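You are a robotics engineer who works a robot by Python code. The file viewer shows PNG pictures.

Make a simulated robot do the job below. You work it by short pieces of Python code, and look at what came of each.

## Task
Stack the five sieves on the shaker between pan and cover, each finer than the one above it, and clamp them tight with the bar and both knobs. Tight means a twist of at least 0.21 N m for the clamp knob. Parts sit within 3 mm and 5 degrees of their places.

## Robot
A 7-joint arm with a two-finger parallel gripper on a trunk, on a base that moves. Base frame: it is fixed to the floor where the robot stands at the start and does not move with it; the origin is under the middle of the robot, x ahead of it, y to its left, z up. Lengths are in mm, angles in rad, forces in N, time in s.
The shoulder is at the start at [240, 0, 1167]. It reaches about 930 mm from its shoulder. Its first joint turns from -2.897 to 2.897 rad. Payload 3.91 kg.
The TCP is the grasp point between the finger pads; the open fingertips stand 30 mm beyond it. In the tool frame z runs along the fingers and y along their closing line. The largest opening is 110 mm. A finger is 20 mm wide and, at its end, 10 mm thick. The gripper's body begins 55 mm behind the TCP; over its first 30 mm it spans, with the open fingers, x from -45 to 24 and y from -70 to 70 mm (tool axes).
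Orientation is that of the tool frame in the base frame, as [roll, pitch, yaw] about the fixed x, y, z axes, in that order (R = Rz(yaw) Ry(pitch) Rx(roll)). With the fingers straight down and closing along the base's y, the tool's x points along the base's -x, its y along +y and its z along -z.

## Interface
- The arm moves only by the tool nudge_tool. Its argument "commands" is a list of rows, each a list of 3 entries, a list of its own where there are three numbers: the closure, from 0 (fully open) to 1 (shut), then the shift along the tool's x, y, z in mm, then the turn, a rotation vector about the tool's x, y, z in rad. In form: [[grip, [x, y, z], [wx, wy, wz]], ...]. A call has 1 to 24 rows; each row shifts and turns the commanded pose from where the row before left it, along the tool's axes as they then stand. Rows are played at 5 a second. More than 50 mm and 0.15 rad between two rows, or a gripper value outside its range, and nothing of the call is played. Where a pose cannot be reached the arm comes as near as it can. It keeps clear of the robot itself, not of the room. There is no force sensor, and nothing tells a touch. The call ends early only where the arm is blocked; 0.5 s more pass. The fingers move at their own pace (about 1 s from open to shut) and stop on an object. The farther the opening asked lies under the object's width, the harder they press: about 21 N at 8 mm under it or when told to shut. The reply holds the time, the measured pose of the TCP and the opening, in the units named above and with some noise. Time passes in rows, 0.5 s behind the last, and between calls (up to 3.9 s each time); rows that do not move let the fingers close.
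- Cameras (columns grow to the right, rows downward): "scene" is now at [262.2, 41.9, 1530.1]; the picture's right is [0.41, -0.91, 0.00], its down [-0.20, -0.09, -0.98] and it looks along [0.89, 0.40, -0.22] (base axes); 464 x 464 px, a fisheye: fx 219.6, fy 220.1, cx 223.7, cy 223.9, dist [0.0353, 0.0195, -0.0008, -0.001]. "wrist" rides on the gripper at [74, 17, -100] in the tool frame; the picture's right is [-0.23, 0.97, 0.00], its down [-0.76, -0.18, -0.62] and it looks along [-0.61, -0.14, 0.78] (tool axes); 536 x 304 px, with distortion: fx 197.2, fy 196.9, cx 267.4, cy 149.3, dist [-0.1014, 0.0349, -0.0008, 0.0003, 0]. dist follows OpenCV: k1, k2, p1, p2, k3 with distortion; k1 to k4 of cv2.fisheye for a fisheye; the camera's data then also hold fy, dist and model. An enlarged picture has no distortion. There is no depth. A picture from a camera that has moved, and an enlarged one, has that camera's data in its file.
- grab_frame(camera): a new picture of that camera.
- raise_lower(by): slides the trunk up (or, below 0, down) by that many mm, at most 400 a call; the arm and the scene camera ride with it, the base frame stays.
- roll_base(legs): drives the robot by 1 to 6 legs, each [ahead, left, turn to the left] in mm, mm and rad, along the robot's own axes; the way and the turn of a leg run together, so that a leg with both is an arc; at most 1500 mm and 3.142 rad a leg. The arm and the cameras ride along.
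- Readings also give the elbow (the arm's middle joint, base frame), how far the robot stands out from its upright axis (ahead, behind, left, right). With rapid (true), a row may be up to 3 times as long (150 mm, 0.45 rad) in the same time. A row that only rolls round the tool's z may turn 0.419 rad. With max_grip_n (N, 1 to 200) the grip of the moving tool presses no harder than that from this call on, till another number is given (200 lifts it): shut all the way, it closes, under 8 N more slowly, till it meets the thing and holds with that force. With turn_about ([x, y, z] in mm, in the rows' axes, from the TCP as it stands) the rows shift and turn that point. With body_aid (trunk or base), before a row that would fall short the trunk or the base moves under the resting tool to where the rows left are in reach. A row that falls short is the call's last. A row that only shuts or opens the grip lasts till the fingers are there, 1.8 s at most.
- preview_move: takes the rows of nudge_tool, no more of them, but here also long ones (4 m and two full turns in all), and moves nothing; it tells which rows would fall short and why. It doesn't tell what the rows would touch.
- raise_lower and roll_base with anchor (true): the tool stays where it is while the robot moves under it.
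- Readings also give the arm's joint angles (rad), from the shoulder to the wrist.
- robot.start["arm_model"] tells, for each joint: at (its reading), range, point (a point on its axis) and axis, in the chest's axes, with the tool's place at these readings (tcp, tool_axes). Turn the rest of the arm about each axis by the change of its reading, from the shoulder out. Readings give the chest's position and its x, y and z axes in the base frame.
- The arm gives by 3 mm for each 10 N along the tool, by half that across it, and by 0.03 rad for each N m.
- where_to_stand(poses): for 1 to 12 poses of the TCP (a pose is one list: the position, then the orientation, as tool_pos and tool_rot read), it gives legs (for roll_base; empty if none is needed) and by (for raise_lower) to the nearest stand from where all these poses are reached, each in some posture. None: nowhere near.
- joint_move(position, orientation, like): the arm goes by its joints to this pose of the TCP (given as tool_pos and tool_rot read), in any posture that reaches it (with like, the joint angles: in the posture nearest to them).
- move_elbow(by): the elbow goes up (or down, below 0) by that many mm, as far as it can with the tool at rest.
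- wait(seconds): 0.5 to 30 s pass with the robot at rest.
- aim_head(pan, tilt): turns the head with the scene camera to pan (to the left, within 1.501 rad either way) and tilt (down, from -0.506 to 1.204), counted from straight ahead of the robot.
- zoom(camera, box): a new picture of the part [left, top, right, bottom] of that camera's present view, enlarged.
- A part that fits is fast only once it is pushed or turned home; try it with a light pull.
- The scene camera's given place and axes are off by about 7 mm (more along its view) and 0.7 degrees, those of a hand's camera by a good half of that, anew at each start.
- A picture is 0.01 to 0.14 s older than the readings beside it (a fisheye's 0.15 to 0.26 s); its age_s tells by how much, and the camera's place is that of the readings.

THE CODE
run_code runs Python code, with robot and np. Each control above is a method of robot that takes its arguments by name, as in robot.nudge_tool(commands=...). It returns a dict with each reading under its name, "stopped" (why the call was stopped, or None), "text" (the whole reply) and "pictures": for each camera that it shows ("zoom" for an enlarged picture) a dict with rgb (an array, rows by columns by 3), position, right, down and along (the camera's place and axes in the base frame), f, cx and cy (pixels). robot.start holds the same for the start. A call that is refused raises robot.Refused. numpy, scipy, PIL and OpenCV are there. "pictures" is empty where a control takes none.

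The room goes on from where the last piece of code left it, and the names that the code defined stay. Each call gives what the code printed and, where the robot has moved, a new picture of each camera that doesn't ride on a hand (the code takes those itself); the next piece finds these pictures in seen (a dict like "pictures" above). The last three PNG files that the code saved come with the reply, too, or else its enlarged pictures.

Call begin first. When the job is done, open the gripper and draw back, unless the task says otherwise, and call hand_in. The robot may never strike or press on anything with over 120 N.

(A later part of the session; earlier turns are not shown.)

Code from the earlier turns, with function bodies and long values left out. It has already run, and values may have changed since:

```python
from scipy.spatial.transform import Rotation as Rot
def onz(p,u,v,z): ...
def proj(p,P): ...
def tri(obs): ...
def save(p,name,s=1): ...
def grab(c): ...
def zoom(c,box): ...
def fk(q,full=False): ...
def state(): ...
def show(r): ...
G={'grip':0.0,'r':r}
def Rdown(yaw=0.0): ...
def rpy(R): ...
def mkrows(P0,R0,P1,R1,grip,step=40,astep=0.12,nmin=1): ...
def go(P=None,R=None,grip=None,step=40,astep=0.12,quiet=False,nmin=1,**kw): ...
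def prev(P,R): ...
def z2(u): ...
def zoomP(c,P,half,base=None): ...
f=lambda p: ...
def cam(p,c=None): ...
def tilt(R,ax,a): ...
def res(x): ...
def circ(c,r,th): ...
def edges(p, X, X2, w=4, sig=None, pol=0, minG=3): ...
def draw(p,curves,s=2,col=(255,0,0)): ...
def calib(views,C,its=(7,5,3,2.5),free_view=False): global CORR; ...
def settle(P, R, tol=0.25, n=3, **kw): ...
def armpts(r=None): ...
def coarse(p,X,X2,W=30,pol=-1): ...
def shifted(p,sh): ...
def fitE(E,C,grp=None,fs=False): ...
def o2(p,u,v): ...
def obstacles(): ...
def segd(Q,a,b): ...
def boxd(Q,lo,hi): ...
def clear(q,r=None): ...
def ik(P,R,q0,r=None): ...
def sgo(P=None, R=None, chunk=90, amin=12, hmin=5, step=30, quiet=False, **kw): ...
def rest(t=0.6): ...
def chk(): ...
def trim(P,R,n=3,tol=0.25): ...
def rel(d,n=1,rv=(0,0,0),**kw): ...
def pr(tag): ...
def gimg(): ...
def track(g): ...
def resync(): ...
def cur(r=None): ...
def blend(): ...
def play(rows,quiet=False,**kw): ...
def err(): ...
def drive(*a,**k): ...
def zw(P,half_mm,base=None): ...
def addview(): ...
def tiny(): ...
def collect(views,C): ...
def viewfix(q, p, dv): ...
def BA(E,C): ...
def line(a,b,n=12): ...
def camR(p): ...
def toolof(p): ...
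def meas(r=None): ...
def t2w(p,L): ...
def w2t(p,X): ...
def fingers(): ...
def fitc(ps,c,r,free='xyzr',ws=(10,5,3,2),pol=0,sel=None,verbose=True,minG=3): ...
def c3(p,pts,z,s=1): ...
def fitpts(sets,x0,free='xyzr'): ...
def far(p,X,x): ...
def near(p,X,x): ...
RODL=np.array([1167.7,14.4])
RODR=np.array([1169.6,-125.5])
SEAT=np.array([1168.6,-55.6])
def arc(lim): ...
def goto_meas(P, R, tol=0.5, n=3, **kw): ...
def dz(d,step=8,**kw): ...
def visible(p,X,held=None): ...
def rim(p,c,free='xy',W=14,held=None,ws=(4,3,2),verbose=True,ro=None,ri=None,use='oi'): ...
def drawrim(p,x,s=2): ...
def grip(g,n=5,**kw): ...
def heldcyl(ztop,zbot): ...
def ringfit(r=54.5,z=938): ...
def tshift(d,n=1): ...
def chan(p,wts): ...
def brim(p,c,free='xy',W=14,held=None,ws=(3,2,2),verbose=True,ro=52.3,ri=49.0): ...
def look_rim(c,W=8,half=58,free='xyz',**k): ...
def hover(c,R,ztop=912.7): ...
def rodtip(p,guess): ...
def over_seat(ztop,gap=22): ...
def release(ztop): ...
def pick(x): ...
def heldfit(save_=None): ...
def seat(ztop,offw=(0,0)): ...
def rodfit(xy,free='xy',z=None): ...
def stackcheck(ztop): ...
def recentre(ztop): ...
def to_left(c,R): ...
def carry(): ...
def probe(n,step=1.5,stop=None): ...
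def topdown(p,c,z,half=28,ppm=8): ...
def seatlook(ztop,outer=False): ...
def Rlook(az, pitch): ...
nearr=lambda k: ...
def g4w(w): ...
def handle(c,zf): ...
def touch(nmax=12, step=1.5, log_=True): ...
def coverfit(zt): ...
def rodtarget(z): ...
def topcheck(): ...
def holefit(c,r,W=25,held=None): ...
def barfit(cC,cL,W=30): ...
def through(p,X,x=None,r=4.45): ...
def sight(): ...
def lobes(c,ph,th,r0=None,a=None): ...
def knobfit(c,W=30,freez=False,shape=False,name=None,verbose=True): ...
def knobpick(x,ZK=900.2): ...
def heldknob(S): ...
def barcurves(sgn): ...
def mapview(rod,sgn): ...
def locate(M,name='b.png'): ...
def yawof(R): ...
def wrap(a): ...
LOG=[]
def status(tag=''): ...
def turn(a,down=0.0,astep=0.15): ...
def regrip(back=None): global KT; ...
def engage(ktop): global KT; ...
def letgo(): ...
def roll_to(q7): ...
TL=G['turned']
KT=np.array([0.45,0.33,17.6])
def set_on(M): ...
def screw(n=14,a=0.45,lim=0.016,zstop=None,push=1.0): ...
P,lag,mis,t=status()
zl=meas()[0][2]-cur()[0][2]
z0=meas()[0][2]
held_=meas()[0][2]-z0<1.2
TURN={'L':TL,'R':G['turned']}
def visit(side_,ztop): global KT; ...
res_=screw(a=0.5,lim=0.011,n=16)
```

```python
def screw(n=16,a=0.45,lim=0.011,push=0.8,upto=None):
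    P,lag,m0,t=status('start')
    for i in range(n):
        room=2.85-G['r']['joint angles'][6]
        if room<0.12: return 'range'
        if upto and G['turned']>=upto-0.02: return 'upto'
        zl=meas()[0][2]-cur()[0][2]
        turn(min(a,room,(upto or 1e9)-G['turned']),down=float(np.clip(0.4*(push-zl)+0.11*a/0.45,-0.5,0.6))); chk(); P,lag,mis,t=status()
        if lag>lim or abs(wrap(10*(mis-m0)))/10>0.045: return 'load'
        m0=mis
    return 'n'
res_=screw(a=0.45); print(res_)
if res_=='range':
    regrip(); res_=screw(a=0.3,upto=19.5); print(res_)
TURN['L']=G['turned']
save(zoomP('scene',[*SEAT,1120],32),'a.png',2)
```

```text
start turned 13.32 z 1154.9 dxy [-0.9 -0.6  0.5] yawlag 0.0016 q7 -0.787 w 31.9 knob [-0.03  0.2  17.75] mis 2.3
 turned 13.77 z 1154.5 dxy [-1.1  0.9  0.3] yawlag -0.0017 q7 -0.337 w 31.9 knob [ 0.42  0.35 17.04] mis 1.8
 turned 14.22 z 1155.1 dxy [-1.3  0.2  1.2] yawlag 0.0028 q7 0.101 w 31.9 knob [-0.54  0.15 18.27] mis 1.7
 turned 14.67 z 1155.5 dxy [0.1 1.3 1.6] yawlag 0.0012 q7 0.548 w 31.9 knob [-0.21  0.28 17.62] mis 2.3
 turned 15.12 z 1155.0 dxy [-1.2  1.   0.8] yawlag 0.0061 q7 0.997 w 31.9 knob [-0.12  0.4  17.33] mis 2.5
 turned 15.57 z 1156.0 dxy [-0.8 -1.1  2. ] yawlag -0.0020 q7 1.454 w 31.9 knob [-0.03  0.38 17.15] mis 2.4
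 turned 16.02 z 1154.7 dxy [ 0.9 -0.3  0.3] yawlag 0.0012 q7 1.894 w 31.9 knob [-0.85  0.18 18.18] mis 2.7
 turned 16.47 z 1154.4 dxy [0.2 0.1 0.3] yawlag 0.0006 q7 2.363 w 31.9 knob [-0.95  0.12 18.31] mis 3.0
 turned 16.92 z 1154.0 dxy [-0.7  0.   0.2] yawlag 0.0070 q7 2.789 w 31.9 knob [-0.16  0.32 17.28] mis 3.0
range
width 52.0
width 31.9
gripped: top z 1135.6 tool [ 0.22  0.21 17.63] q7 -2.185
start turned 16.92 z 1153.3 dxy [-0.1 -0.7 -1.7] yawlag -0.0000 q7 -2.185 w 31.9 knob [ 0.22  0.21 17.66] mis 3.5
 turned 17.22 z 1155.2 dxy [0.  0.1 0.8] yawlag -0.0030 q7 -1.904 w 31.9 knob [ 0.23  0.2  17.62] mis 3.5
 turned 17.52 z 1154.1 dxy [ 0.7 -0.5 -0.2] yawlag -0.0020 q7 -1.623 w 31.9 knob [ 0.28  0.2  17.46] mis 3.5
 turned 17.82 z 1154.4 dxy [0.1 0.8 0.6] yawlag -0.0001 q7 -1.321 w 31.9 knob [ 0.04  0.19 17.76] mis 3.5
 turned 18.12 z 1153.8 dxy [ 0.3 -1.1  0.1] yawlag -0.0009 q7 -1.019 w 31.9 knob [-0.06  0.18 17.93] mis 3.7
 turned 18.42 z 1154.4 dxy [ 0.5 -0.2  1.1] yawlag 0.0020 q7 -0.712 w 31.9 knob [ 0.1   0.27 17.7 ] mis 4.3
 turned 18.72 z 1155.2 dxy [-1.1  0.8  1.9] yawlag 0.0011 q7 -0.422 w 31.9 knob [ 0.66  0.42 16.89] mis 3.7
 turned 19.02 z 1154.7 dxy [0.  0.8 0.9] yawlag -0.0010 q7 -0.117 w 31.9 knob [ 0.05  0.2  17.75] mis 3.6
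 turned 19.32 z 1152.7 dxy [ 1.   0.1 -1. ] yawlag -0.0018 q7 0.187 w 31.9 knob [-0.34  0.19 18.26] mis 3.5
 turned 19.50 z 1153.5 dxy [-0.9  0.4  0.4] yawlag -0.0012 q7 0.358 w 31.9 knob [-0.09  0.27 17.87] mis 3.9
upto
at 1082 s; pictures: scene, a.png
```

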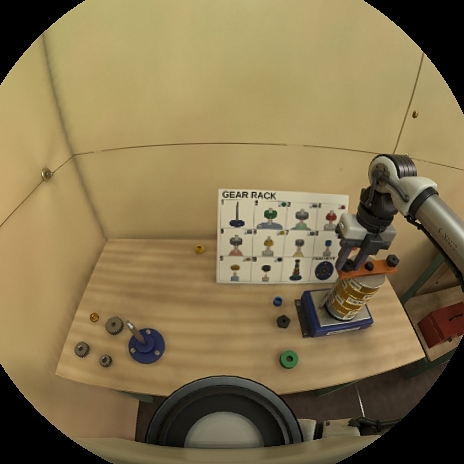

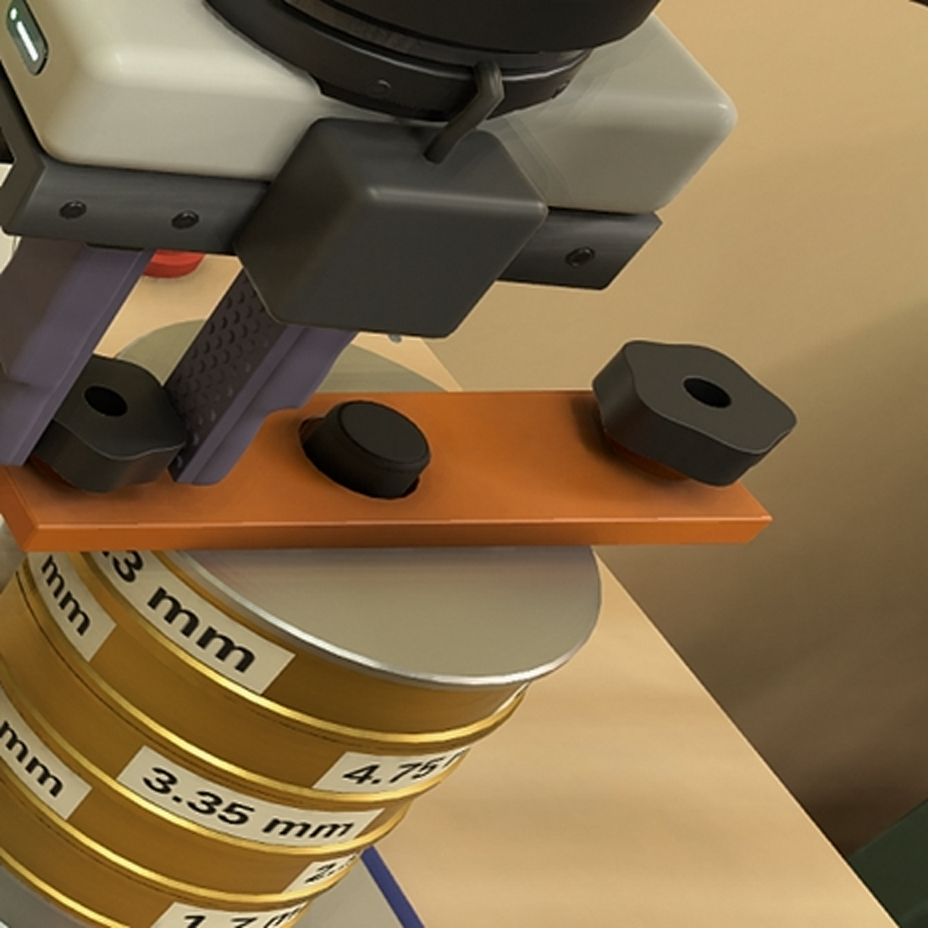

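```python
res_=screw(a=0.3); print(res_); TURN['L']=G['turned']
if res_=='range':
    visit('R',1136.3); res_=screw(a=0.35,n=18); print(res_); TURN['R']=G['turned']
save(zoomP('scene',[*SEAT,1120],32),'a.png',2)
```

```text
start turned 19.50 z 1153.5 dxy [-0.9  0.4  0.4] yawlag -0.0012 q7 0.358 w 31.9 knob [-0.08  0.27 17.85] mis 4.0
 turned 19.80 z 1154.2 dxy [-0.4  1.1  1.3] yawlag -0.0003 q7 0.661 w 31.9 knob [ 0.12  0.33 17.56] mis 4.2
 turned 20.10 z 1155.0 dxy [1.1 0.1 2. ] yawlag 0.0041 q7 0.967 w 31.9 knob [ 0.28  0.39 17.36] mis 4.3
 turned 20.40 z 1154.3 dxy [-0.2  0.2  0.9] yawlag 0.0029 q7 1.272 w 31.9 knob [ 0.44  0.38 17.14] mis 4.1
 turned 20.70 z 1153.6 dxy [ 0.9 -0.4  0.2] yawlag 0.0032 q7 1.552 w 31.9 knob [ 0.42  0.31 17.27] mis 4.0
 turned 21.00 z 1153.7 dxy [0.5 0.8 0.6] yawlag 0.0003 q7 1.859 w 31.9 knob [ 0.44  0.31 17.24] mis 4.0
 turned 21.30 z 1152.7 dxy [-0.4 -0.4 -0.2] yawlag 0.0050 q7 2.159 w 31.9 knob [ 0.41  0.31 17.28] mis 4.0
 turned 21.60 z 1153.2 dxy [0.3 0.6 0.8] yawlag 0.0010 q7 2.466 w 31.9 knob [ 0.33  0.31 17.37] mis 4.2
 turned 21.90 z 1152.9 dxy [ 2.2 -0.3  0.6] yawlag 0.0018 q7 2.759 w 31.9 knob [ 0.35  0.32 17.27] mis 4.2
range
width 51.8
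knob [1168.45 -125.78 1136.3 ] phase 29.9 shape [15.67  1.16] tool [ 0.11 -0.63 43.05] mis deg 6.1 side -1 inl 130 155
width 32.0
gripped: top z 1137.2 tool [ 0.47  0.22 16.6 ] q7 -2.733
start turned 16.32 z 1153.8 dxy [1.4 1.9 0.9] yawlag 0.0019 q7 -2.733 w 32.0 knob [ 0.49  0.23 16.57] mis 5.9
 turned 16.67 z 1154.2 dxy [0.2 0.8 1.4] yawlag 0.0014 q7 -2.391 w 32.0 knob [ 0.51  0.22 16.53] mis 6.1
 turned 17.02 z 1153.2 dxy [-0.   0.3  0.2] yawlag 0.0064 q7 -2.054 w 32.0 knob [ 0.39  0.16 16.68] mis 5.9
 turned 17.37 z 1154.0 dxy [0.4 2.2 1.3] yawlag 0.0064 q7 -1.712 w 32.0 knob [ 0.25  0.16 16.83] mis 5.6
 turned 17.72 z 1154.0 dxy [0.8 0.  1.2] yawlag 0.0084 q7 -1.381 w 32.0 knob [ 0.15  0.17 16.98] mis 5.7
 turned 18.07 z 1153.8 dxy [-0.8  1.   0.9] yawlag 0.0017 q7 -1.019 w 32.0 knob [ 0.86  0.35 16.03] mis 5.5
 turned 18.42 z 1154.2 dxy [1.  0.9 1.4] yawlag 0.0050 q7 -0.684 w 32.0 knob [ 0.77  0.34 16.15] mis 5.7
 turned 18.77 z 1152.1 dxy [ 0.4  0.5 -0.9] yawlag 0.0012 q7 -0.323 w 32.0 knob [ 0.84  0.37 15.99] mis 5.7
 turned 19.12 z 1154.2 dxy [ 0.1 -0.5  1.8] yawlag 0.0018 q7 0.033 w 32.0 knob [ 0.06  0.22 16.99] mis 5.8
 turned 19.47 z 1152.8 dxy [-0.8  1.5  0.1] yawlag 0.0103 q7 0.361 w 32.0 knob [ 0.1   0.24 16.89] mis 6.3
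 turned 19.82 z 1153.2 dxy [1.3 0.7 0.9] yawlag 0.0048 q7 0.724 w 32.0 knob [ 0.33  0.35 16.52] mis 6.8
 turned 20.17 z 1152.4 dxy [-0.8  0.3  0.1] yawlag 0.0039 q7 1.08 w 32.0 knob [-0.06  0.2  17.03] mis 7.6
 turned 20.52 z 1152.8 dxy [0.9 0.8 0.8] yawlag 0.0028 q7 1.417 w 32.0 knob [-0.19  0.13 17.23] mis 7.0
 turned 20.87 z 1151.7 dxy [-0.1  1.3 -0.1] yawlag 0.0056 q7 1.773 w 32.0 knob [-0.22  0.11 17.26] mis 7.1
 turned 21.22 z 1153.3 dxy [-0.   1.1  1.9] yawlag 0.0032 q7 2.129 w 32.0 knob [-0.25  0.14 17.23] mis 7.2
 turned 21.57 z 1152.4 dxy [0.5 0.6 0.6] yawlag 0.0102 q7 2.461 w 31.5 knob [-0.37  0.06 17.46] mis 7.5
 turned 21.92 z 1152.2 dxy [0.4 0.2 0.6] yawlag 0.0027 q7 2.824 w 31.5 knob [ 0.39  0.28 16.39] mis 7.5
range
at 1133 s; pictures: scene, a.png
```

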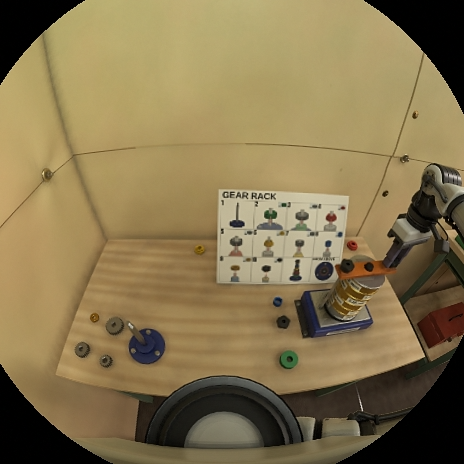

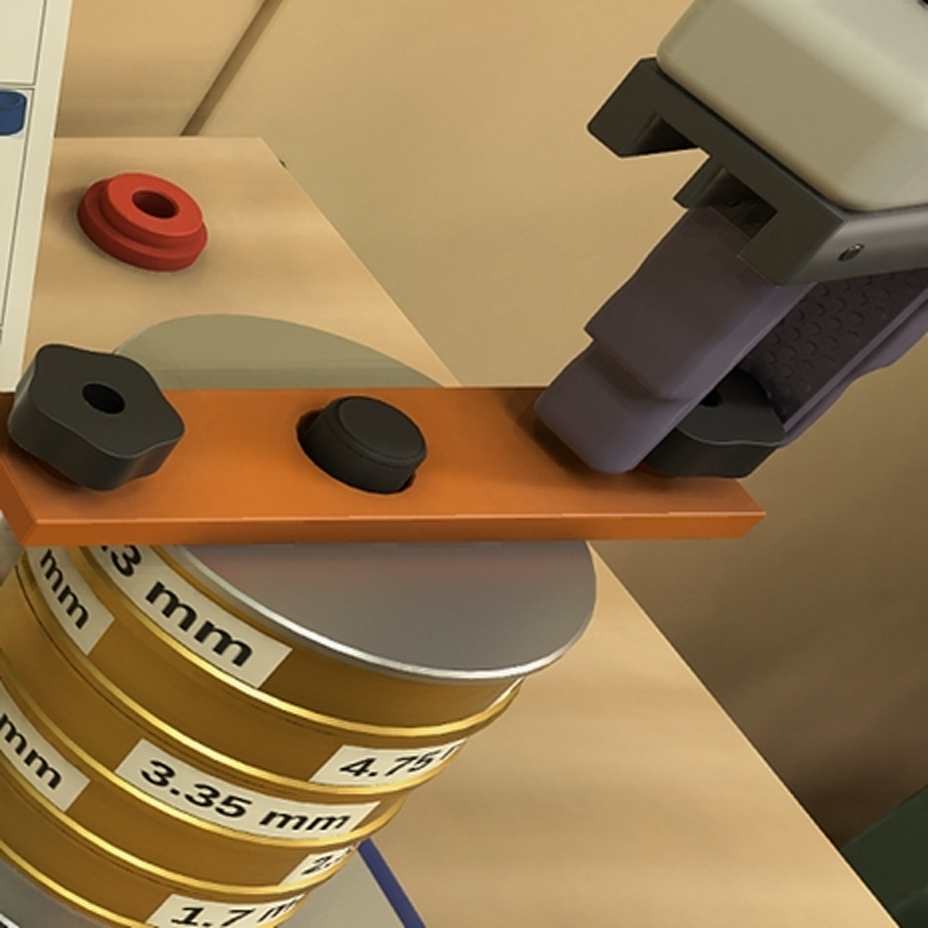

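```python
regrip(); res_=screw(a=0.25,lim=0.015,upto=25.0); print(res_); TURN['R']=G['turned']
save(zoomP('scene',[*SEAT,1120],32),'a.png',2)
```

```text
width 51.6
width 31.6
gripped: top z 1134.5 tool [-0.09  0.23 17.04] q7 -2.793
start turned 21.92 z 1151.5 dxy [-0.1 -0.3 -1.5] yawlag 0.0044 q7 -2.793 w 31.6 knob [-0.16  0.23 17.13] mis 7.4
 turned 22.17 z 1153.5 dxy [-0.2  0.4  1.1] yawlag 0.0056 q7 -2.552 w 31.6 knob [ 0.14  0.24 16.72] mis 7.6
 turned 22.42 z 1152.8 dxy [-0.2  0.4  0.4] yawlag 0.0086 q7 -2.309 w 31.6 knob [ 0.09  0.19 16.81] mis 7.5
 turned 22.67 z 1152.8 dxy [0.9 1.8 0.6] yawlag 0.0052 q7 -2.066 w 31.6 knob [ 0.1   0.15 16.79] mis 7.6
 turned 22.92 z 1152.1 dxy [0.3 0.4 0.1] yawlag 0.0050 q7 -1.824 w 31.6 knob [ 0.03  0.17 16.87] mis 7.8
 turned 23.17 z 1153.0 dxy [-0.2  0.9  1.3] yawlag 0.0087 q7 -1.587 w 31.6 knob [ 0.    0.19 16.9 ] mis 7.7
 turned 23.42 z 1152.0 dxy [-0.5  0.6  0.1] yawlag 0.0062 q7 -1.33 w 31.6 knob [ 0.    0.21 16.9 ] mis 7.8
 turned 23.67 z 1151.9 dxy [-0.8  1.   0.4] yawlag 0.0095 q7 -1.089 w 31.6 knob [ 0.62  0.37 16.09] mis 7.4
 turned 23.92 z 1151.3 dxy [-0.1  0.3 -0. ] yawlag 0.0092 q7 -0.827 w 31.6 knob [ 0.61  0.38 16.1 ] mis 7.5
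 turned 24.17 z 1152.4 dxy [-0.5  1.3  1.5] yawlag 0.0055 q7 -0.583 w 31.6 knob [ 0.59  0.4  16.13] mis 7.4
 turned 24.42 z 1153.3 dxy [-0.6  0.8  2.2] yawlag 0.0085 q7 -0.325 w 31.6 knob [ 0.49  0.41 16.22] mis 7.0
 turned 24.67 z 1153.3 dxy [-0.8  2.   1.7] yawlag 0.0071 q7 -0.084 w 31.6 knob [-0.1   0.26 16.97] mis 7.8
 turned 24.92 z 1152.0 dxy [0.3 1.1 0.1] yawlag 0.0095 q7 0.166 w 31.6 knob [-0.44  0.28 16.97] mis 9.3
 turned 25.00 z 1152.5 dxy [0.2 0.8 0.9] yawlag 0.0049 q7 0.243 w 31.6 knob [-0.49  0.28 17.  ] mis 9.4
upto
at 1158 s; pictures: scene, a.png
```

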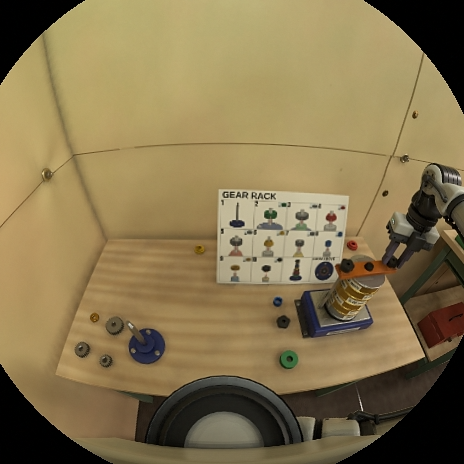

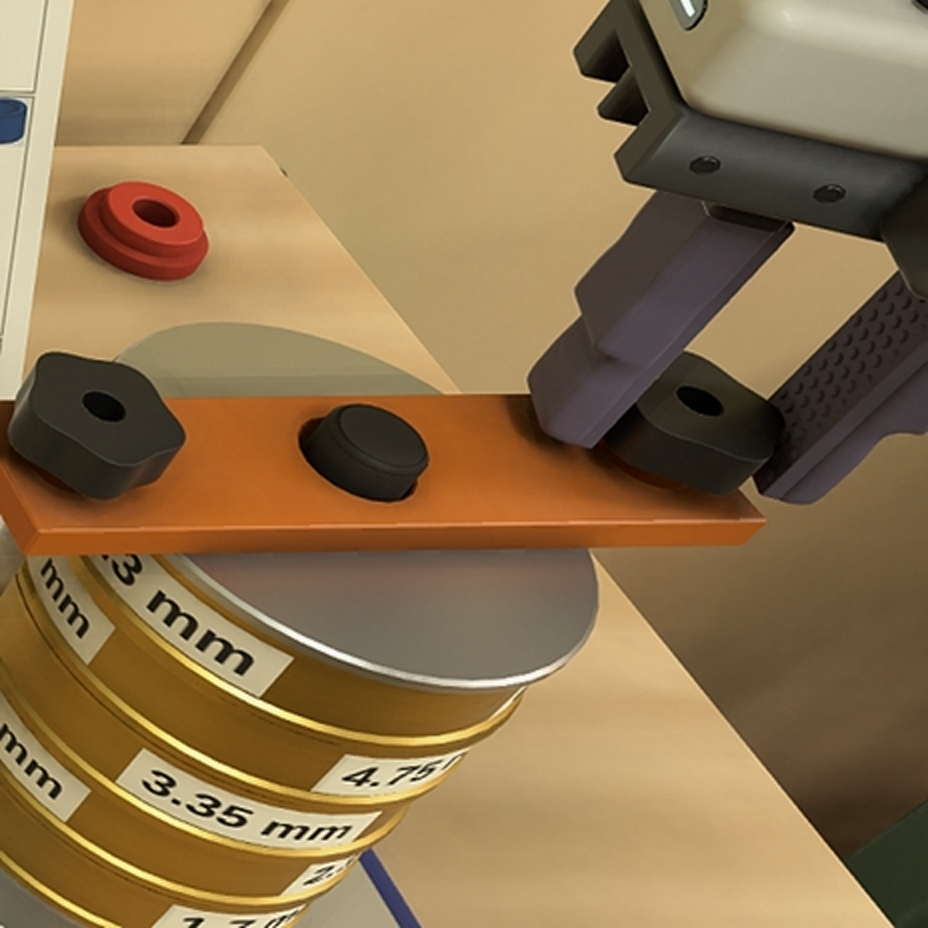

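```python
visit('L',1135.5); res_=screw(n=22,a=0.25,lim=0.015,upto=26.5); print(res_); TURN['L']=G['turned']
save(zoomP('scene',[*SEAT,1120],32),'a.png',2)
```

```text
width 51.6
knob [1167.12   14.83 1135.5 ] phase 21.1 shape [15.67  1.16] tool [-1.33  0.6  40.89] mis deg 9.7 side 1 inl 158 165
width 31.4
gripped: top z 1136.1 tool [-0.44  0.24 17.29] q7 -2.747
start turned 21.90 z 1153.3 dxy [-0.5  0.7  0.2] yawlag 0.0044 q7 -2.747 w 31.4 knob [-0.37  0.26 17.2 ] mis 9.3
 turned 22.15 z 1153.5 dxy [-0.2  1.3  0.7] yawlag 0.0067 q7 -2.512 w 31.4 knob [ 0.01  0.23 16.72] mis 9.7
 turned 22.40 z 1153.6 dxy [-0.2  1.9  0.8] yawlag 0.0006 q7 -2.278 w 31.4 knob [-0.13  0.18 16.94] mis 9.7
 turned 22.65 z 1152.5 dxy [-0.   1.6 -0.2] yawlag 0.0036 q7 -2.046 w 31.4 knob [-0.05  0.19 16.79] mis 10.0
 turned 22.90 z 1152.5 dxy [-1.   1.8  0.3] yawlag 0.0045 q7 -1.796 w 31.4 knob [-0.05  0.17 16.75] mis 10.0
 turned 23.15 z 1153.8 dxy [-0.9  1.5  1.8] yawlag 0.0054 q7 -1.564 w 31.4 knob [-0.11  0.16 16.81] mis 10.1
 turned 23.40 z 1153.5 dxy [0.1 0.6 1.2] yawlag 0.0015 q7 -1.297 w 31.4 knob [-0.18  0.18 16.87] mis 10.4
 turned 23.65 z 1152.6 dxy [-2.4  0.6  0.2] yawlag 0.0014 q7 -1.04 w 31.4 knob [-0.29  0.16 17.04] mis 10.3
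 turned 23.90 z 1152.3 dxy [-0.3  1.7  0.2] yawlag 0.0054 q7 -0.81 w 31.4 knob [ 0.09  0.21 16.51] mis 11.7
 turned 24.15 z 1151.6 dxy [-1.6  0.8 -0.2] yawlag 0.0083 q7 -0.555 w 31.3 knob [ 0.21  0.34 16.04] mis 11.5
 turned 24.40 z 1152.0 dxy [-0.4  1.4  0.7] yawlag 0.0024 q7 -0.295 w 31.2 knob [-0.27  0.26 16.18] mis 14.6
load
at 1189 s; pictures: scene, a.png
```

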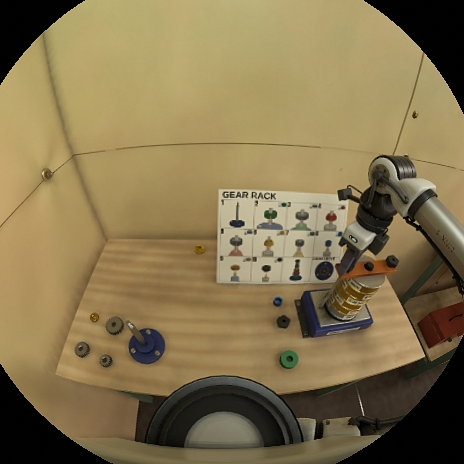

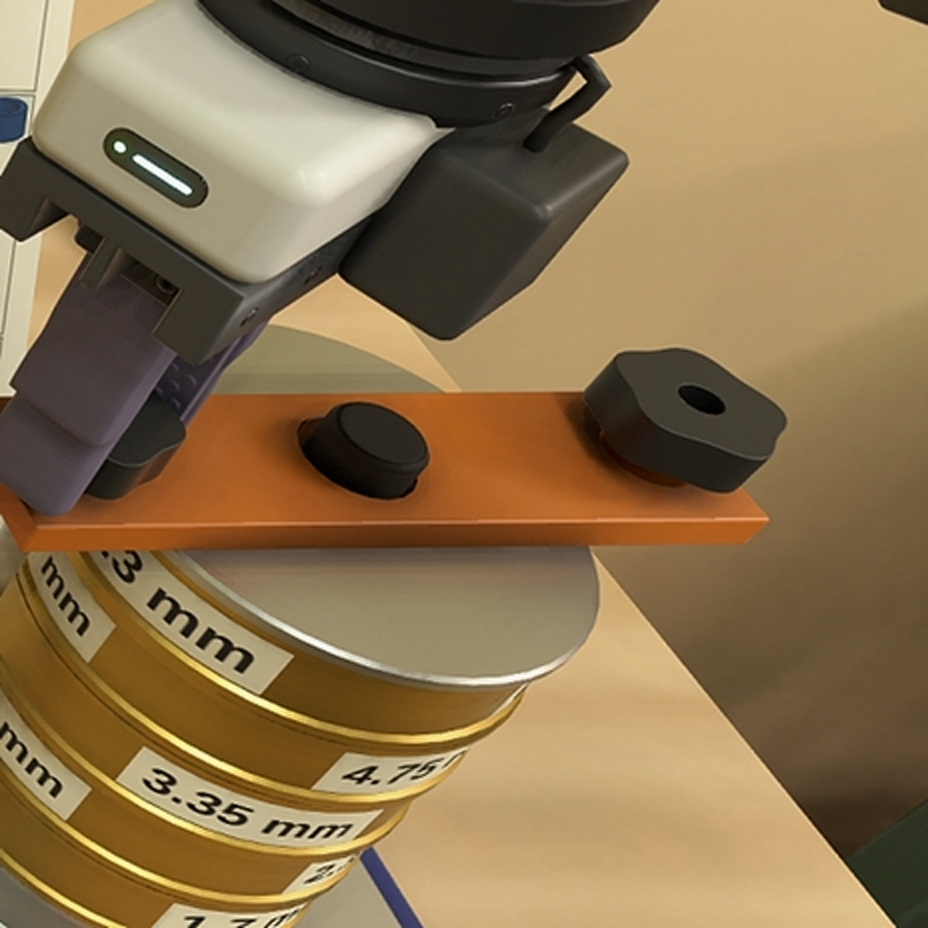

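```python
def steps(n,a=0.15):
    P,lag,m0,t=status('start'); out=[]
    for i in range(n):
        if G['r']['joint angles'][6]+a>2.9: print('range'); break
        turn(a,down=0.0,astep=0.1); chk(); P,lag,mis,t=status(); sl=wrap(10*(mis-m0))/10; m0=mis; out.append(sl/a)
        if len(out)>=2 and min(out[-2:])>0.75: break
        if lag>0.03: break
    print('slip share',np.round(out,2))
steps(8)
```

```text
start turned 24.40 z 1152.0 dxy [-0.4  1.4  0.7] yawlag 0.0024 q7 -0.295 w 31.2 knob [-0.31  0.24 16.23] mis 14.7
 turned 24.55 z 1151.9 dxy [-1.1  1.8  0.6] yawlag 0.0050 q7 -0.154 w 30.8 knob [-0.87  0.16 16.8 ] mis 16.1
 turned 24.70 z 1151.5 dxy [-0.6  0.3  0.2] yawlag 0.0005 q7 0.003 w 30.8 knob [-1.15  0.13 17.17] mis 15.7
 turned 24.85 z 1153.2 dxy [-0.3  2.   1.9] yawlag 0.0017 q7 0.14 w 30.8 knob [-1.17  0.14 17.11] mis 16.3
 turned 25.00 z 1153.5 dxy [-0.7  0.9  2.2] yawlag 0.0017 q7 0.307 w 30.8 knob [-0.96  0.23 16.78] mis 16.4
 turned 25.15 z 1151.2 dxy [-0.8  0.8 -0.1] yawlag 0.0044 q7 0.445 w 30.8 knob [-0.97  0.29 16.8 ] mis 16.3
 turned 25.30 z 1152.7 dxy [-0.8  0.4  1.4] yawlag 0.0079 q7 0.607 w 30.7 knob [-0.72  0.32 16.46] mis 16.6
 turned 25.45 z 1151.4 dxy [-0.9  1.7  0.1] yawlag 0.0099 q7 0.745 w 30.7 knob [-0.45  0.39 16.09] mis 17.2
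 turned 25.60 z 1150.9 dxy [-0.8  1.6 -0.4] yawlag 0.0036 q7 0.888 w 30.7 knob [-0.4   0.41 16.  ] mis 17.3
slip share [ 0.16 -0.05  0.07  0.02 -0.01  0.03  0.06  0.01]
at 1199 s; pictures: scene, 3667_zoom.png, 3673_zoom.png, 3679_zoom.png
```

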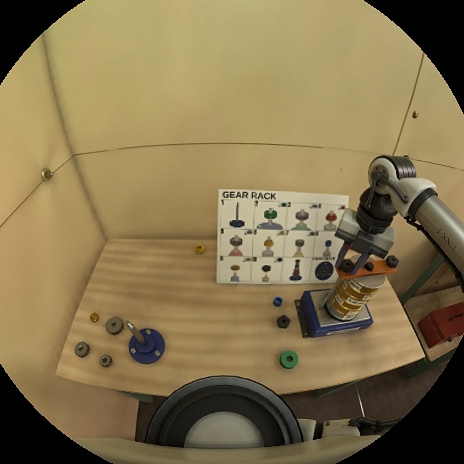

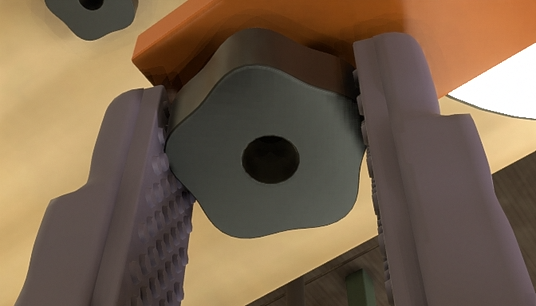

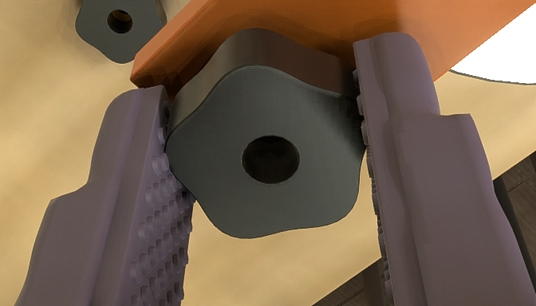

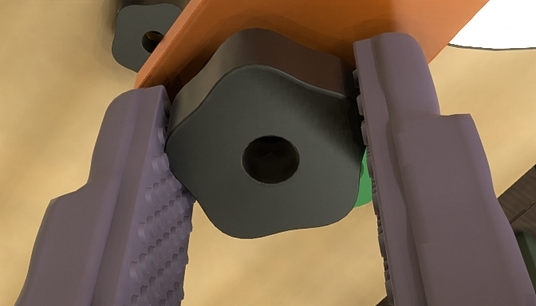

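```python
steps(10,0.2); TURN['L']=G['turned']; tiny()
```

```text
start turned 25.60 z 1150.9 dxy [-0.8  1.6 -0.4] yawlag 0.0036 q7 0.888 w 30.7 knob [-0.4   0.41 16.  ] mis 17.3
 turned 25.80 z 1151.4 dxy [-1.1  0.5  0.1] yawlag 0.0074 q7 1.096 w 30.7 knob [-0.45  0.42 16.06] mis 17.7
 turned 26.00 z 1151.0 dxy [-0.3  2.2 -0.4] yawlag 0.0028 q7 1.283 w 30.7 knob [-0.44  0.41 16.06] mis 17.6
 turned 26.20 z 1151.7 dxy [-1.   1.4  0.4] yawlag 0.0111 q7 1.492 w 30.7 knob [-0.81  0.25 16.54] mis -17.5
 turned 26.40 z 1152.3 dxy [-1.2  0.6  1. ] yawlag 0.0079 q7 1.693 w 30.7 knob [-1.09  0.14 16.95] mis -17.5
 turned 26.60 z 1151.8 dxy [0.2 0.9 0.5] yawlag 0.0044 q7 1.895 w 30.7 knob [-1.25  0.13 17.12] mis -17.5
 turned 26.80 z 1150.4 dxy [-0.7  1.4 -0.9] yawlag 0.0068 q7 2.108 w 30.7 knob [-1.45  0.11 17.39] mis -17.5
 turned 27.00 z 1151.5 dxy [-1.6  0.9  0.1] yawlag 0.0106 q7 2.29 w 30.7 knob [-1.35  0.13 17.24] mis -17.1
 turned 27.20 z 1151.6 dxy [-1.   1.3  0.2] yawlag 0.0085 q7 2.503 w 30.7 knob [-0.98  0.28 16.76] mis 17.6
 turned 27.40 z 1151.6 dxy [-0.4  1.   0.3] yawlag 0.0074 q7 2.693 w 30.7 knob [-0.73  0.32 16.43] mis -18.0
 turned 27.60 z 1150.5 dxy [-0.8  0.3 -0.8] yawlag 0.0082 q7 2.887 w 30.7 knob [-1.14  0.28 16.99] mis 17.8
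slip share [ 0.03 -0.01  0.07  0.   -0.   -0.    0.04 -0.11  0.04 -0.02]
at 1212 s; pictures: scene
```

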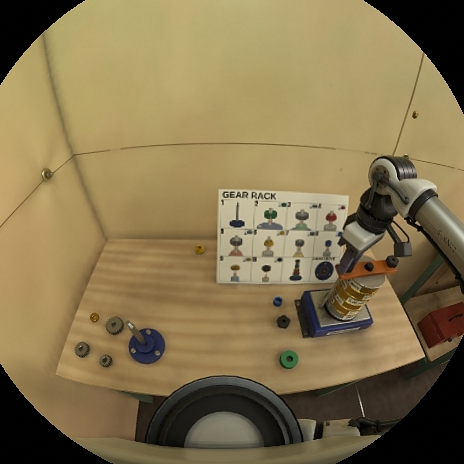

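```python
import inspect
p=grab('wrist'); save(p,'a.png',2)
p=zoomP('scene',[1168,-55,1120],50); save(p,'b.png',1.5)
p=zw([1168,14.4,1125],40); save(p,'c.png',1.5)
print(np.round(np.array(LOG[-25:]),4))
```

```text
[[  23.4   1153.471    0.002    0.182]
 [  23.65  1152.551    0.001    0.18 ]
 [  23.9   1152.31     0.005    0.204]
 [  24.15  1151.552    0.008    0.201]
 [  24.4   1151.997    0.002    0.255]
 [  24.4   1151.997    0.002    0.257]
 [  24.55  1151.879    0.005    0.281]
 [  24.7   1151.489    0.001    0.274]
 [  24.85  1153.226    0.002    0.284]
 [  25.    1153.497    0.002    0.287]
 [  25.15  1151.211    0.004    0.285]
 [  25.3   1152.719    0.008    0.29 ]
 [  25.45  1151.423    0.01     0.3  ]
 [  25.6   1150.866    0.004    0.302]
 [  25.6   1150.866    0.004    0.302]
 [  25.8   1151.44     0.007    0.308]
 [  26.    1150.955    0.003    0.307]
 [  26.2   1151.725    0.011   -0.306]
 [  26.4   1152.332    0.008   -0.306]
 [  26.6   1151.827    0.004   -0.306]
 [  26.8   1150.376    0.007   -0.306]
 [  27.    1151.461    0.011   -0.299]
 [  27.2   1151.552    0.009    0.307]
 [  27.4   1151.636    0.007   -0.314]
 [  27.6   1150.54     0.008    0.31 ]]
at 1212 s; pictures: a.png, b.png, c.png
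```

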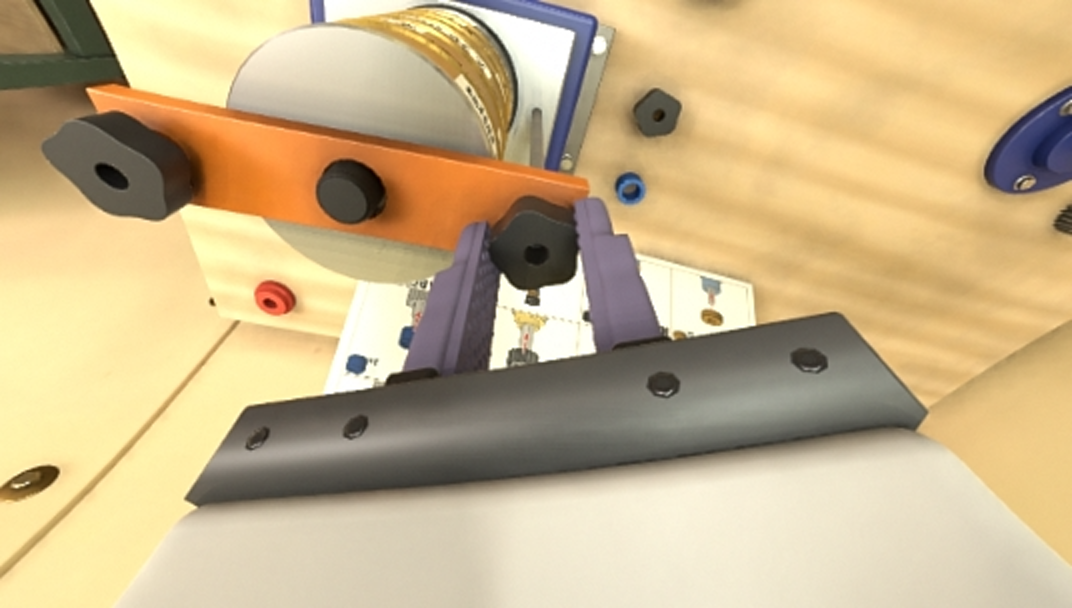

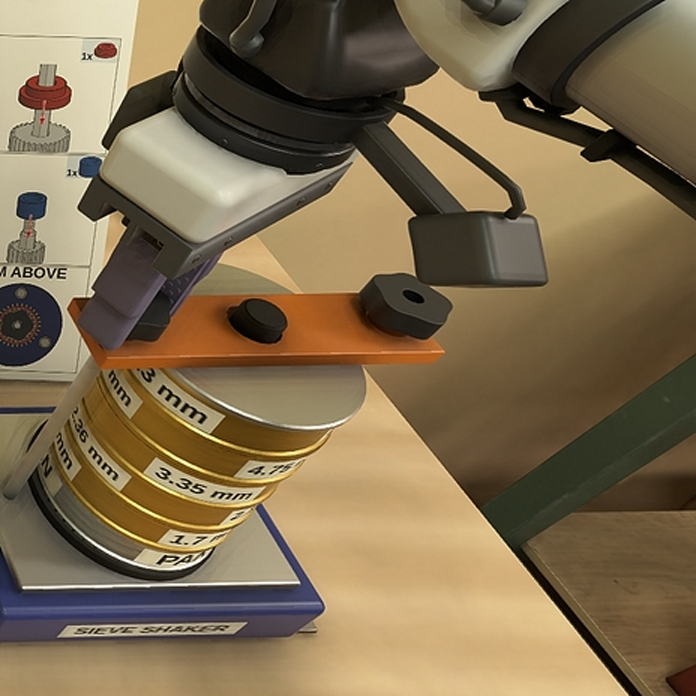

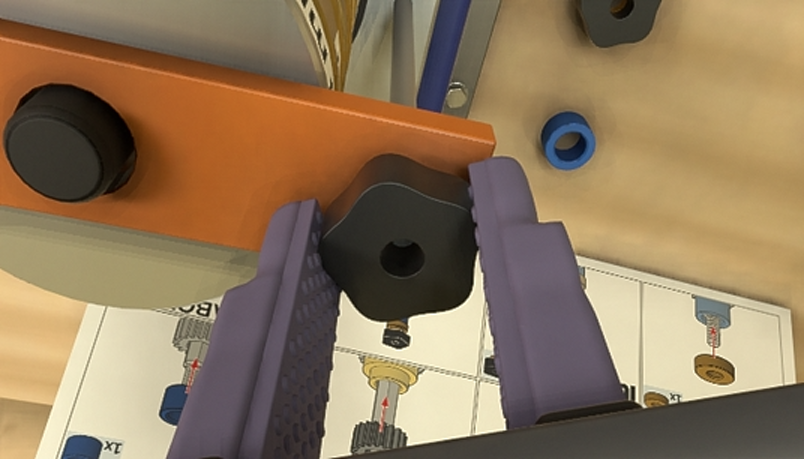

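```python
def align(ktop):
    x,t,mis,side=knobfit(ktop,W=15,verbose=False); x,t,mis,side=knobfit(x,W=4,freez=True,verbose=False)
    a=wrap(10*(np.pi/10-mis))/10
    if G['r']['joint angles'][6]+a<-2.87: a+=np.pi/5
    if abs(a)>0.03:
        n=int(np.ceil(abs(a)/0.3)); play([[G['grip'],[0,0,0],[0,0,a/n]]]*n,True); chk(); rest()
    return x[:3]
def visit(side_,ztop,q7=None):
    global KT
    rod,yaw=(RODL,-0.12) if side_=='L' else (RODR,-0.53)
    letgo(); roll_to(-2.0)
    sgo([*rod,1215],Rdown(yaw),quiet=True); chk(); rest(); blend()
    sgo([*rod,ztop+42],Rdown(yaw),step=10,quiet=True); chk(); rest(); blend()
    x,t,mis,side=knobfit([*rod,ztop],W=25); tshift([t[0]-0.3,t[1]-0.25,t[2]-17.5],4); chk(); rest()
    x=align(x[:3])
    engage(x[:3]); G['turned']=TURN[side_]
TURN['L']=G['turned']
visit('R',1135.2)
status()
save(zw([*RODR,1125],40),'a.png',1.5)
```

```text
width 51.7
knob [1170.25 -124.15 1135.2 ] phase 40.6 shape [15.67  1.16] tool [ 0.11  0.69 43.02] mis deg 16.9 side -1 inl 158 164
width 30.6
gripped: top z 1135.4 tool [-0.19  0.18 17.33] q7 -2.731
 turned 25.00 z 1152.7 dxy [-0.3 -1.1 -0. ] yawlag 0.0008 q7 -2.731 w 30.6 knob [-0.19  0.18 17.34] mis 17.0
at 1230 s; pictures: scene, a.png
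```

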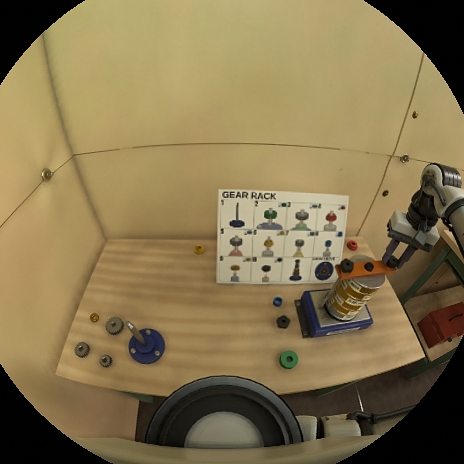

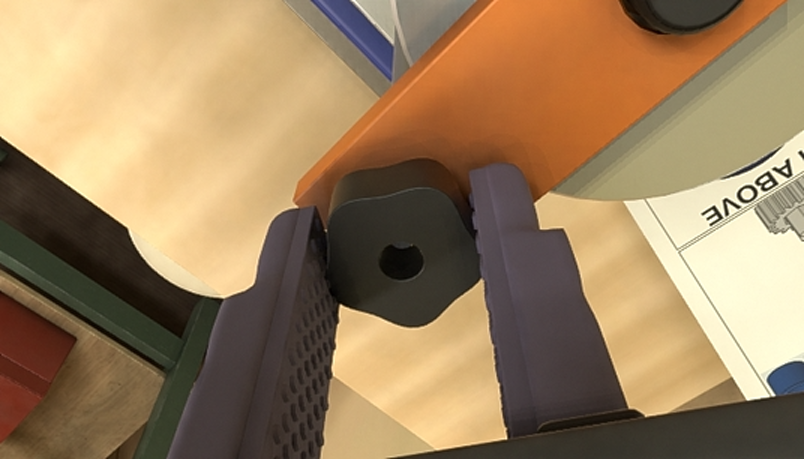

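```python
steps(14,0.25)
TURN['R']=G['turned']
```

```text
start turned 25.00 z 1152.7 dxy [-0.3 -1.1 -0. ] yawlag 0.0008 q7 -2.731 w 30.6 knob [-0.19  0.18 17.34] mis 17.0
 turned 25.25 z 1153.3 dxy [-0.3 -0.   0.6] yawlag 0.0049 q7 -2.492 w 30.6 knob [-0.21  0.16 17.38] mis 17.2
 turned 25.50 z 1152.8 dxy [-1.7 -0.3  0. ] yawlag 0.0046 q7 -2.246 w 30.6 knob [-0.18  0.17 17.28] mis 17.3
 turned 25.75 z 1151.3 dxy [-0.5  0.4 -1.4] yawlag 0.0078 q7 -2.009 w 30.6 knob [-0.23  0.13 17.31] mis 17.3
 turned 26.00 z 1152.1 dxy [ 0.1  0.5 -0.6] yawlag 0.0084 q7 -1.766 w 30.6 knob [-0.22  0.14 17.36] mis 17.7
 turned 26.25 z 1152.2 dxy [-0.4 -0.9 -0.6] yawlag 0.0075 q7 -1.524 w 30.6 knob [-0.38  0.18 17.59] mis 17.6
 turned 26.50 z 1151.5 dxy [-0.5 -0.4 -1.2] yawlag 0.0087 q7 -1.272 w 30.6 knob [-0.38  0.18 17.62] mis 17.9
 turned 26.75 z 1152.1 dxy [ 0.1 -0.7 -0.7] yawlag 0.0028 q7 -1.026 w 30.6 knob [ 0.22  0.34 16.82] mis 17.7
 turned 27.00 z 1151.9 dxy [-0.9 -0.6 -0.9] yawlag 0.0100 q7 -0.773 w 30.6 knob [ 0.1   0.38 16.96] mis 17.9
 turned 27.25 z 1151.9 dxy [-0.3 -1.  -0.9] yawlag 0.0071 q7 -0.529 w 30.6 knob [ 0.2   0.39 16.73] mis -17.8
 turned 27.50 z 1152.7 dxy [ 0.  -0.7 -0.1] yawlag 0.0056 q7 -0.267 w 30.6 knob [ 0.19  0.39 16.73] mis -17.0
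 turned 27.75 z 1152.4 dxy [-0.6  0.7 -0.4] yawlag 0.0110 q7 -0.031 w 30.6 knob [-0.66  0.25 17.84] mis -17.0
 turned 28.00 z 1152.5 dxy [ 1.1 -1.1 -0.3] yawlag 0.0157 q7 0.215 w 31.5 knob [-2.06  0.31 17.67] mis -10.8
 turned 28.25 z 1152.5 dxy [ 0.8 -1.2 -0.2] yawlag 0.0090 q7 0.471 w 32.1 knob [-1.52  0.34 17.22] mis 3.5
 turned 28.50 z 1153.2 dxy [ 0.7 -1.9  0.4] yawlag 0.0130 q7 0.717 w 30.6 knob [-0.94  0.4  16.8 ] mis -17.5
slip share [ 0.01  0.01 -0.    0.03 -0.    0.02 -0.02  0.02  0.02  0.05  0.01  0.43  1.    1.05]
at 1250 s; pictures: scene, 3881_zoom.png, 3887_zoom.png, 3893_zoom.png
```

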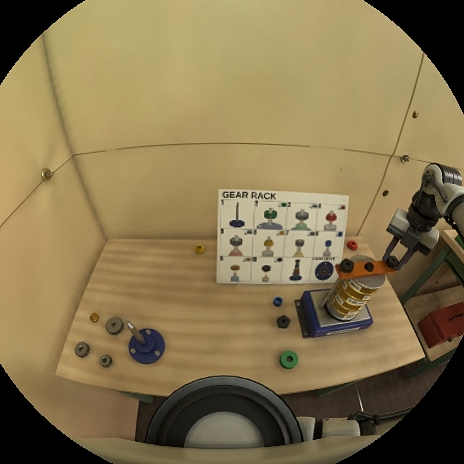

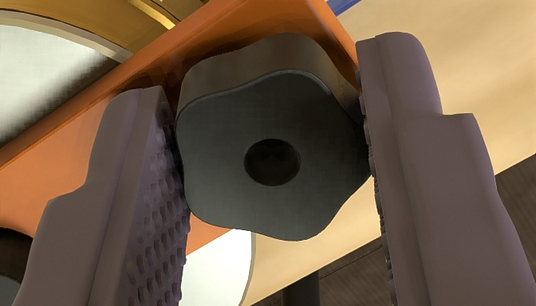

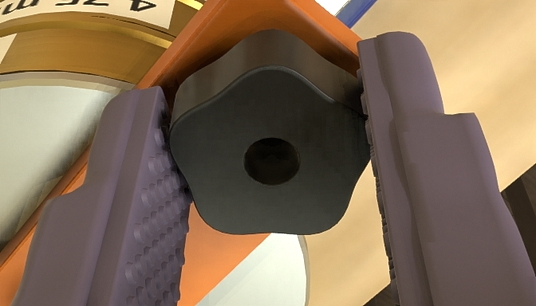

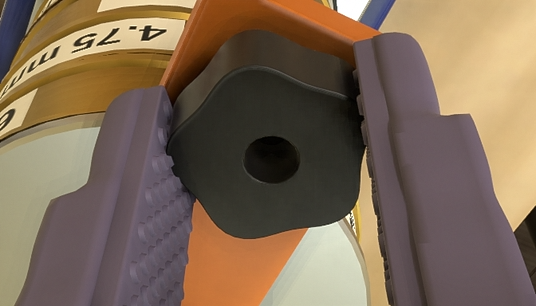

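```python
visit('L',1134.5)
steps(12,0.2)
TURN['L']=G['turned']
save(zw([*RODL,1125],40),'a.png',1.5)
```

```text
width 51.7
knob [1168.47   13.84 1134.5 ] phase 61.6 shape [15.67  1.16] tool [-0.97  0.56 42.34] mis deg 14.3 side -1 inl 143 161
width 30.7
gripped: top z 1134.9 tool [ 0.17  0.29 16.1 ] q7 -2.704
start turned 27.60 z 1151.0 dxy [-1.1 -0.2 -1.7] yawlag 0.0035 q7 -2.704 w 30.7 knob [ 0.15  0.28 16.16] mis 17.7
 turned 27.80 z 1150.8 dxy [ 0.3 -0.7 -2. ] yawlag 0.0180 q7 -2.524 w 30.9 knob [ 0.4   0.23 16.29] mis -14.5
 turned 28.00 z 1152.6 dxy [-1.9 -0.1 -0.2] yawlag 0.0151 q7 -2.339 w 31.9 knob [-0.47  0.22 16.61] mis -2.7
 turned 28.20 z 1152.2 dxy [-2.5  0.1 -0.5] yawlag 0.0051 q7 -2.142 w 31.6 knob [-0.66  0.16 17.13] mis 9.5
slip share [0.33 1.03 1.06]
at 1272 s; pictures: scene, a.png
```

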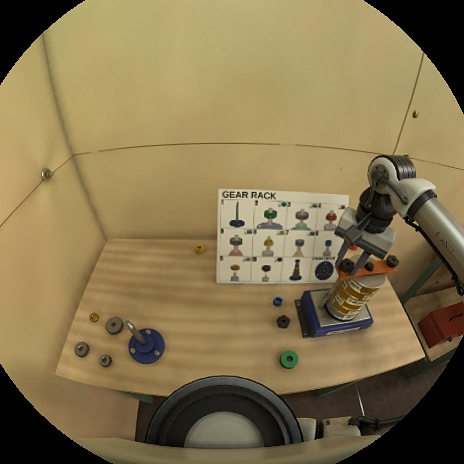

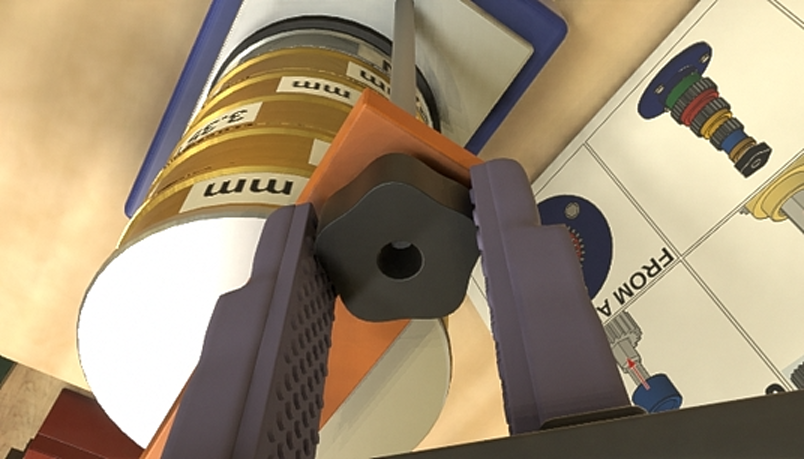

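```python
def avgyaw(n=6):
    ys=[];qs=[]
    for i in range(n):
        r=rest(0.5); R=Rot.from_euler('xyz',r['tool_rot']).as_matrix()
        ys.append(wrap(yawof(R)-yawof(cur()[1]))); qs.append(r['joint angles'][6])
        ys.append(wrap(yawof(meas()[1])-yawof(cur()[1])))
    return np.mean(ys),np.std(ys)/np.sqrt(len(ys)),np.mean(qs),np.std(qs)
def fine(n,a=0.05,stop=None):
    for i in range(n):
        turn(a,astep=0.05); chk()
        P,R=meas(); x,t,mis,side=knobfit(P+R@KT,W=6,freez=True,verbose=False)
        y=avgyaw(3)
        print('turned %.2f lag %.4f +-%.4f q7 %.4f w %.1f mis %.1f phase %.1f'%(G['turned'],y[0],y[1],y[2],G['r']['gripper_width'],np.degrees(mis),np.degrees(x[3])%72),t.round(2))
        if stop and stop(np.degrees(mis),y[0]): break
fine(9,0.05,stop=lambda m,l:-13.5<m<0)
```

```text
turned 28.25 lag 0.0055 +-0.0002 q7 -2.0960 w 31.3 mis 12.3 phase 56.2 [-0.09  0.18 17.11]
turned 28.30 lag 0.0055 +-0.0002 q7 -2.0490 w 30.9 mis 15.2 phase 56.2 [-0.13  0.15 17.19]
turned 28.35 lag 0.0117 +-0.0001 q7 -2.0070 w 30.8 mis 17.6 phase 56.1 [-0.25  0.17 17.2 ]
turned 28.40 lag 0.0186 +-0.0002 q7 -1.9677 w 30.8 mis -15.9 phase 56.2 [-0.29  0.15 17.28]
turned 28.45 lag 0.0144 +-0.0002 q7 -1.9160 w 30.9 mis -12.6 phase 56.3 [-0.66  0.14 17.23]
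at 1284 s; pictures: scene, 3998_zoom.png, 4010_zoom.png, 4022_zoom.png
```

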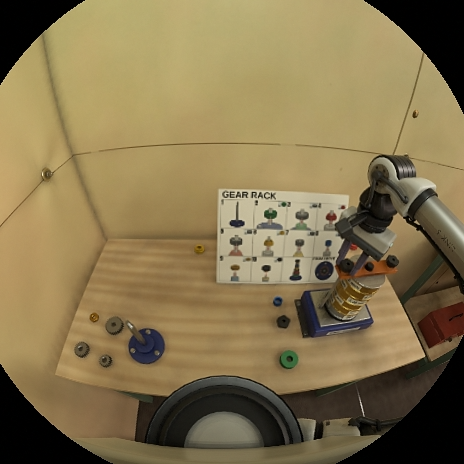

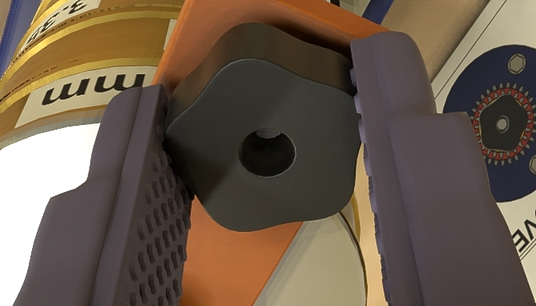

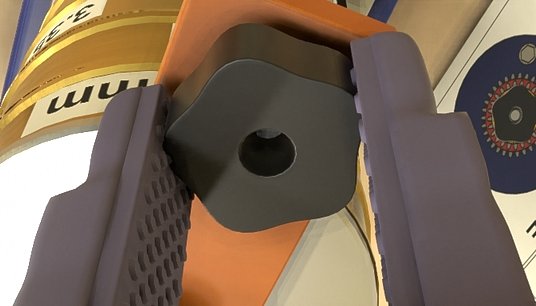

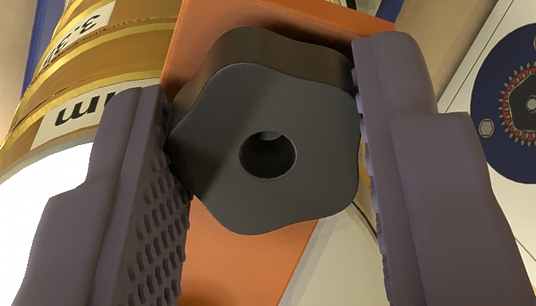

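```python
y0=avgyaw(3); pa=grab('wrist')
grip(g4w(52),5); rest(0.5)
y1=avgyaw(3); pb=grab('wrist')
print(np.round(y0,4),np.round(y1,4),'torque at release',(y0[0]-y1[0])/0.03,(y1[2]-y0[2])/0.03)
TURN['L']=G['turned']
visit('R',1134.8)
fine(5,0.035)
```

```text
width 52.2
[ 0.014  0.    -1.916  0.   ] [ 0.005  0.    -1.908  0.   ] torque at release 0.30321394864776496 0.2666666666666521
width 52.2
knob [1168.82 -126.26 1134.8 ] phase 22.6 shape [15.67  1.16] tool [-0.42 -0.68 43.49] mis deg -1.2 side -1 inl 157 168
width 30.6
gripped: top z 1134.6 tool [ 0.55  0.16 16.92] q7 -2.409
turned 28.54 lag 0.0162 +-0.0002 q7 -2.3853 w 30.5 mis -16.6 phase 22.4 [ 0.62  0.21 16.86]
turned 28.57 lag 0.0149 +-0.0002 q7 -2.3497 w 31.1 mis -14.6 phase 22.5 [ 0.19  0.21 16.94]
turned 28.61 lag 0.0142 +-0.0003 q7 -2.3167 w 31.2 mis -12.6 phase 22.4 [-0.04  0.19 16.96]
turned 28.64 lag 0.0126 +-0.0003 q7 -2.2790 w 31.4 mis -10.4 phase 22.4 [ 0.07  0.19 16.89]
turned 28.68 lag 0.0118 +-0.0003 q7 -2.2440 w 31.3 mis -8.4 phase 22.4 [ 0.09  0.16 17.02]
at 1319 s; pictures: scene, 4123_zoom.png, 4135_zoom.png, 4147_zoom.png
```

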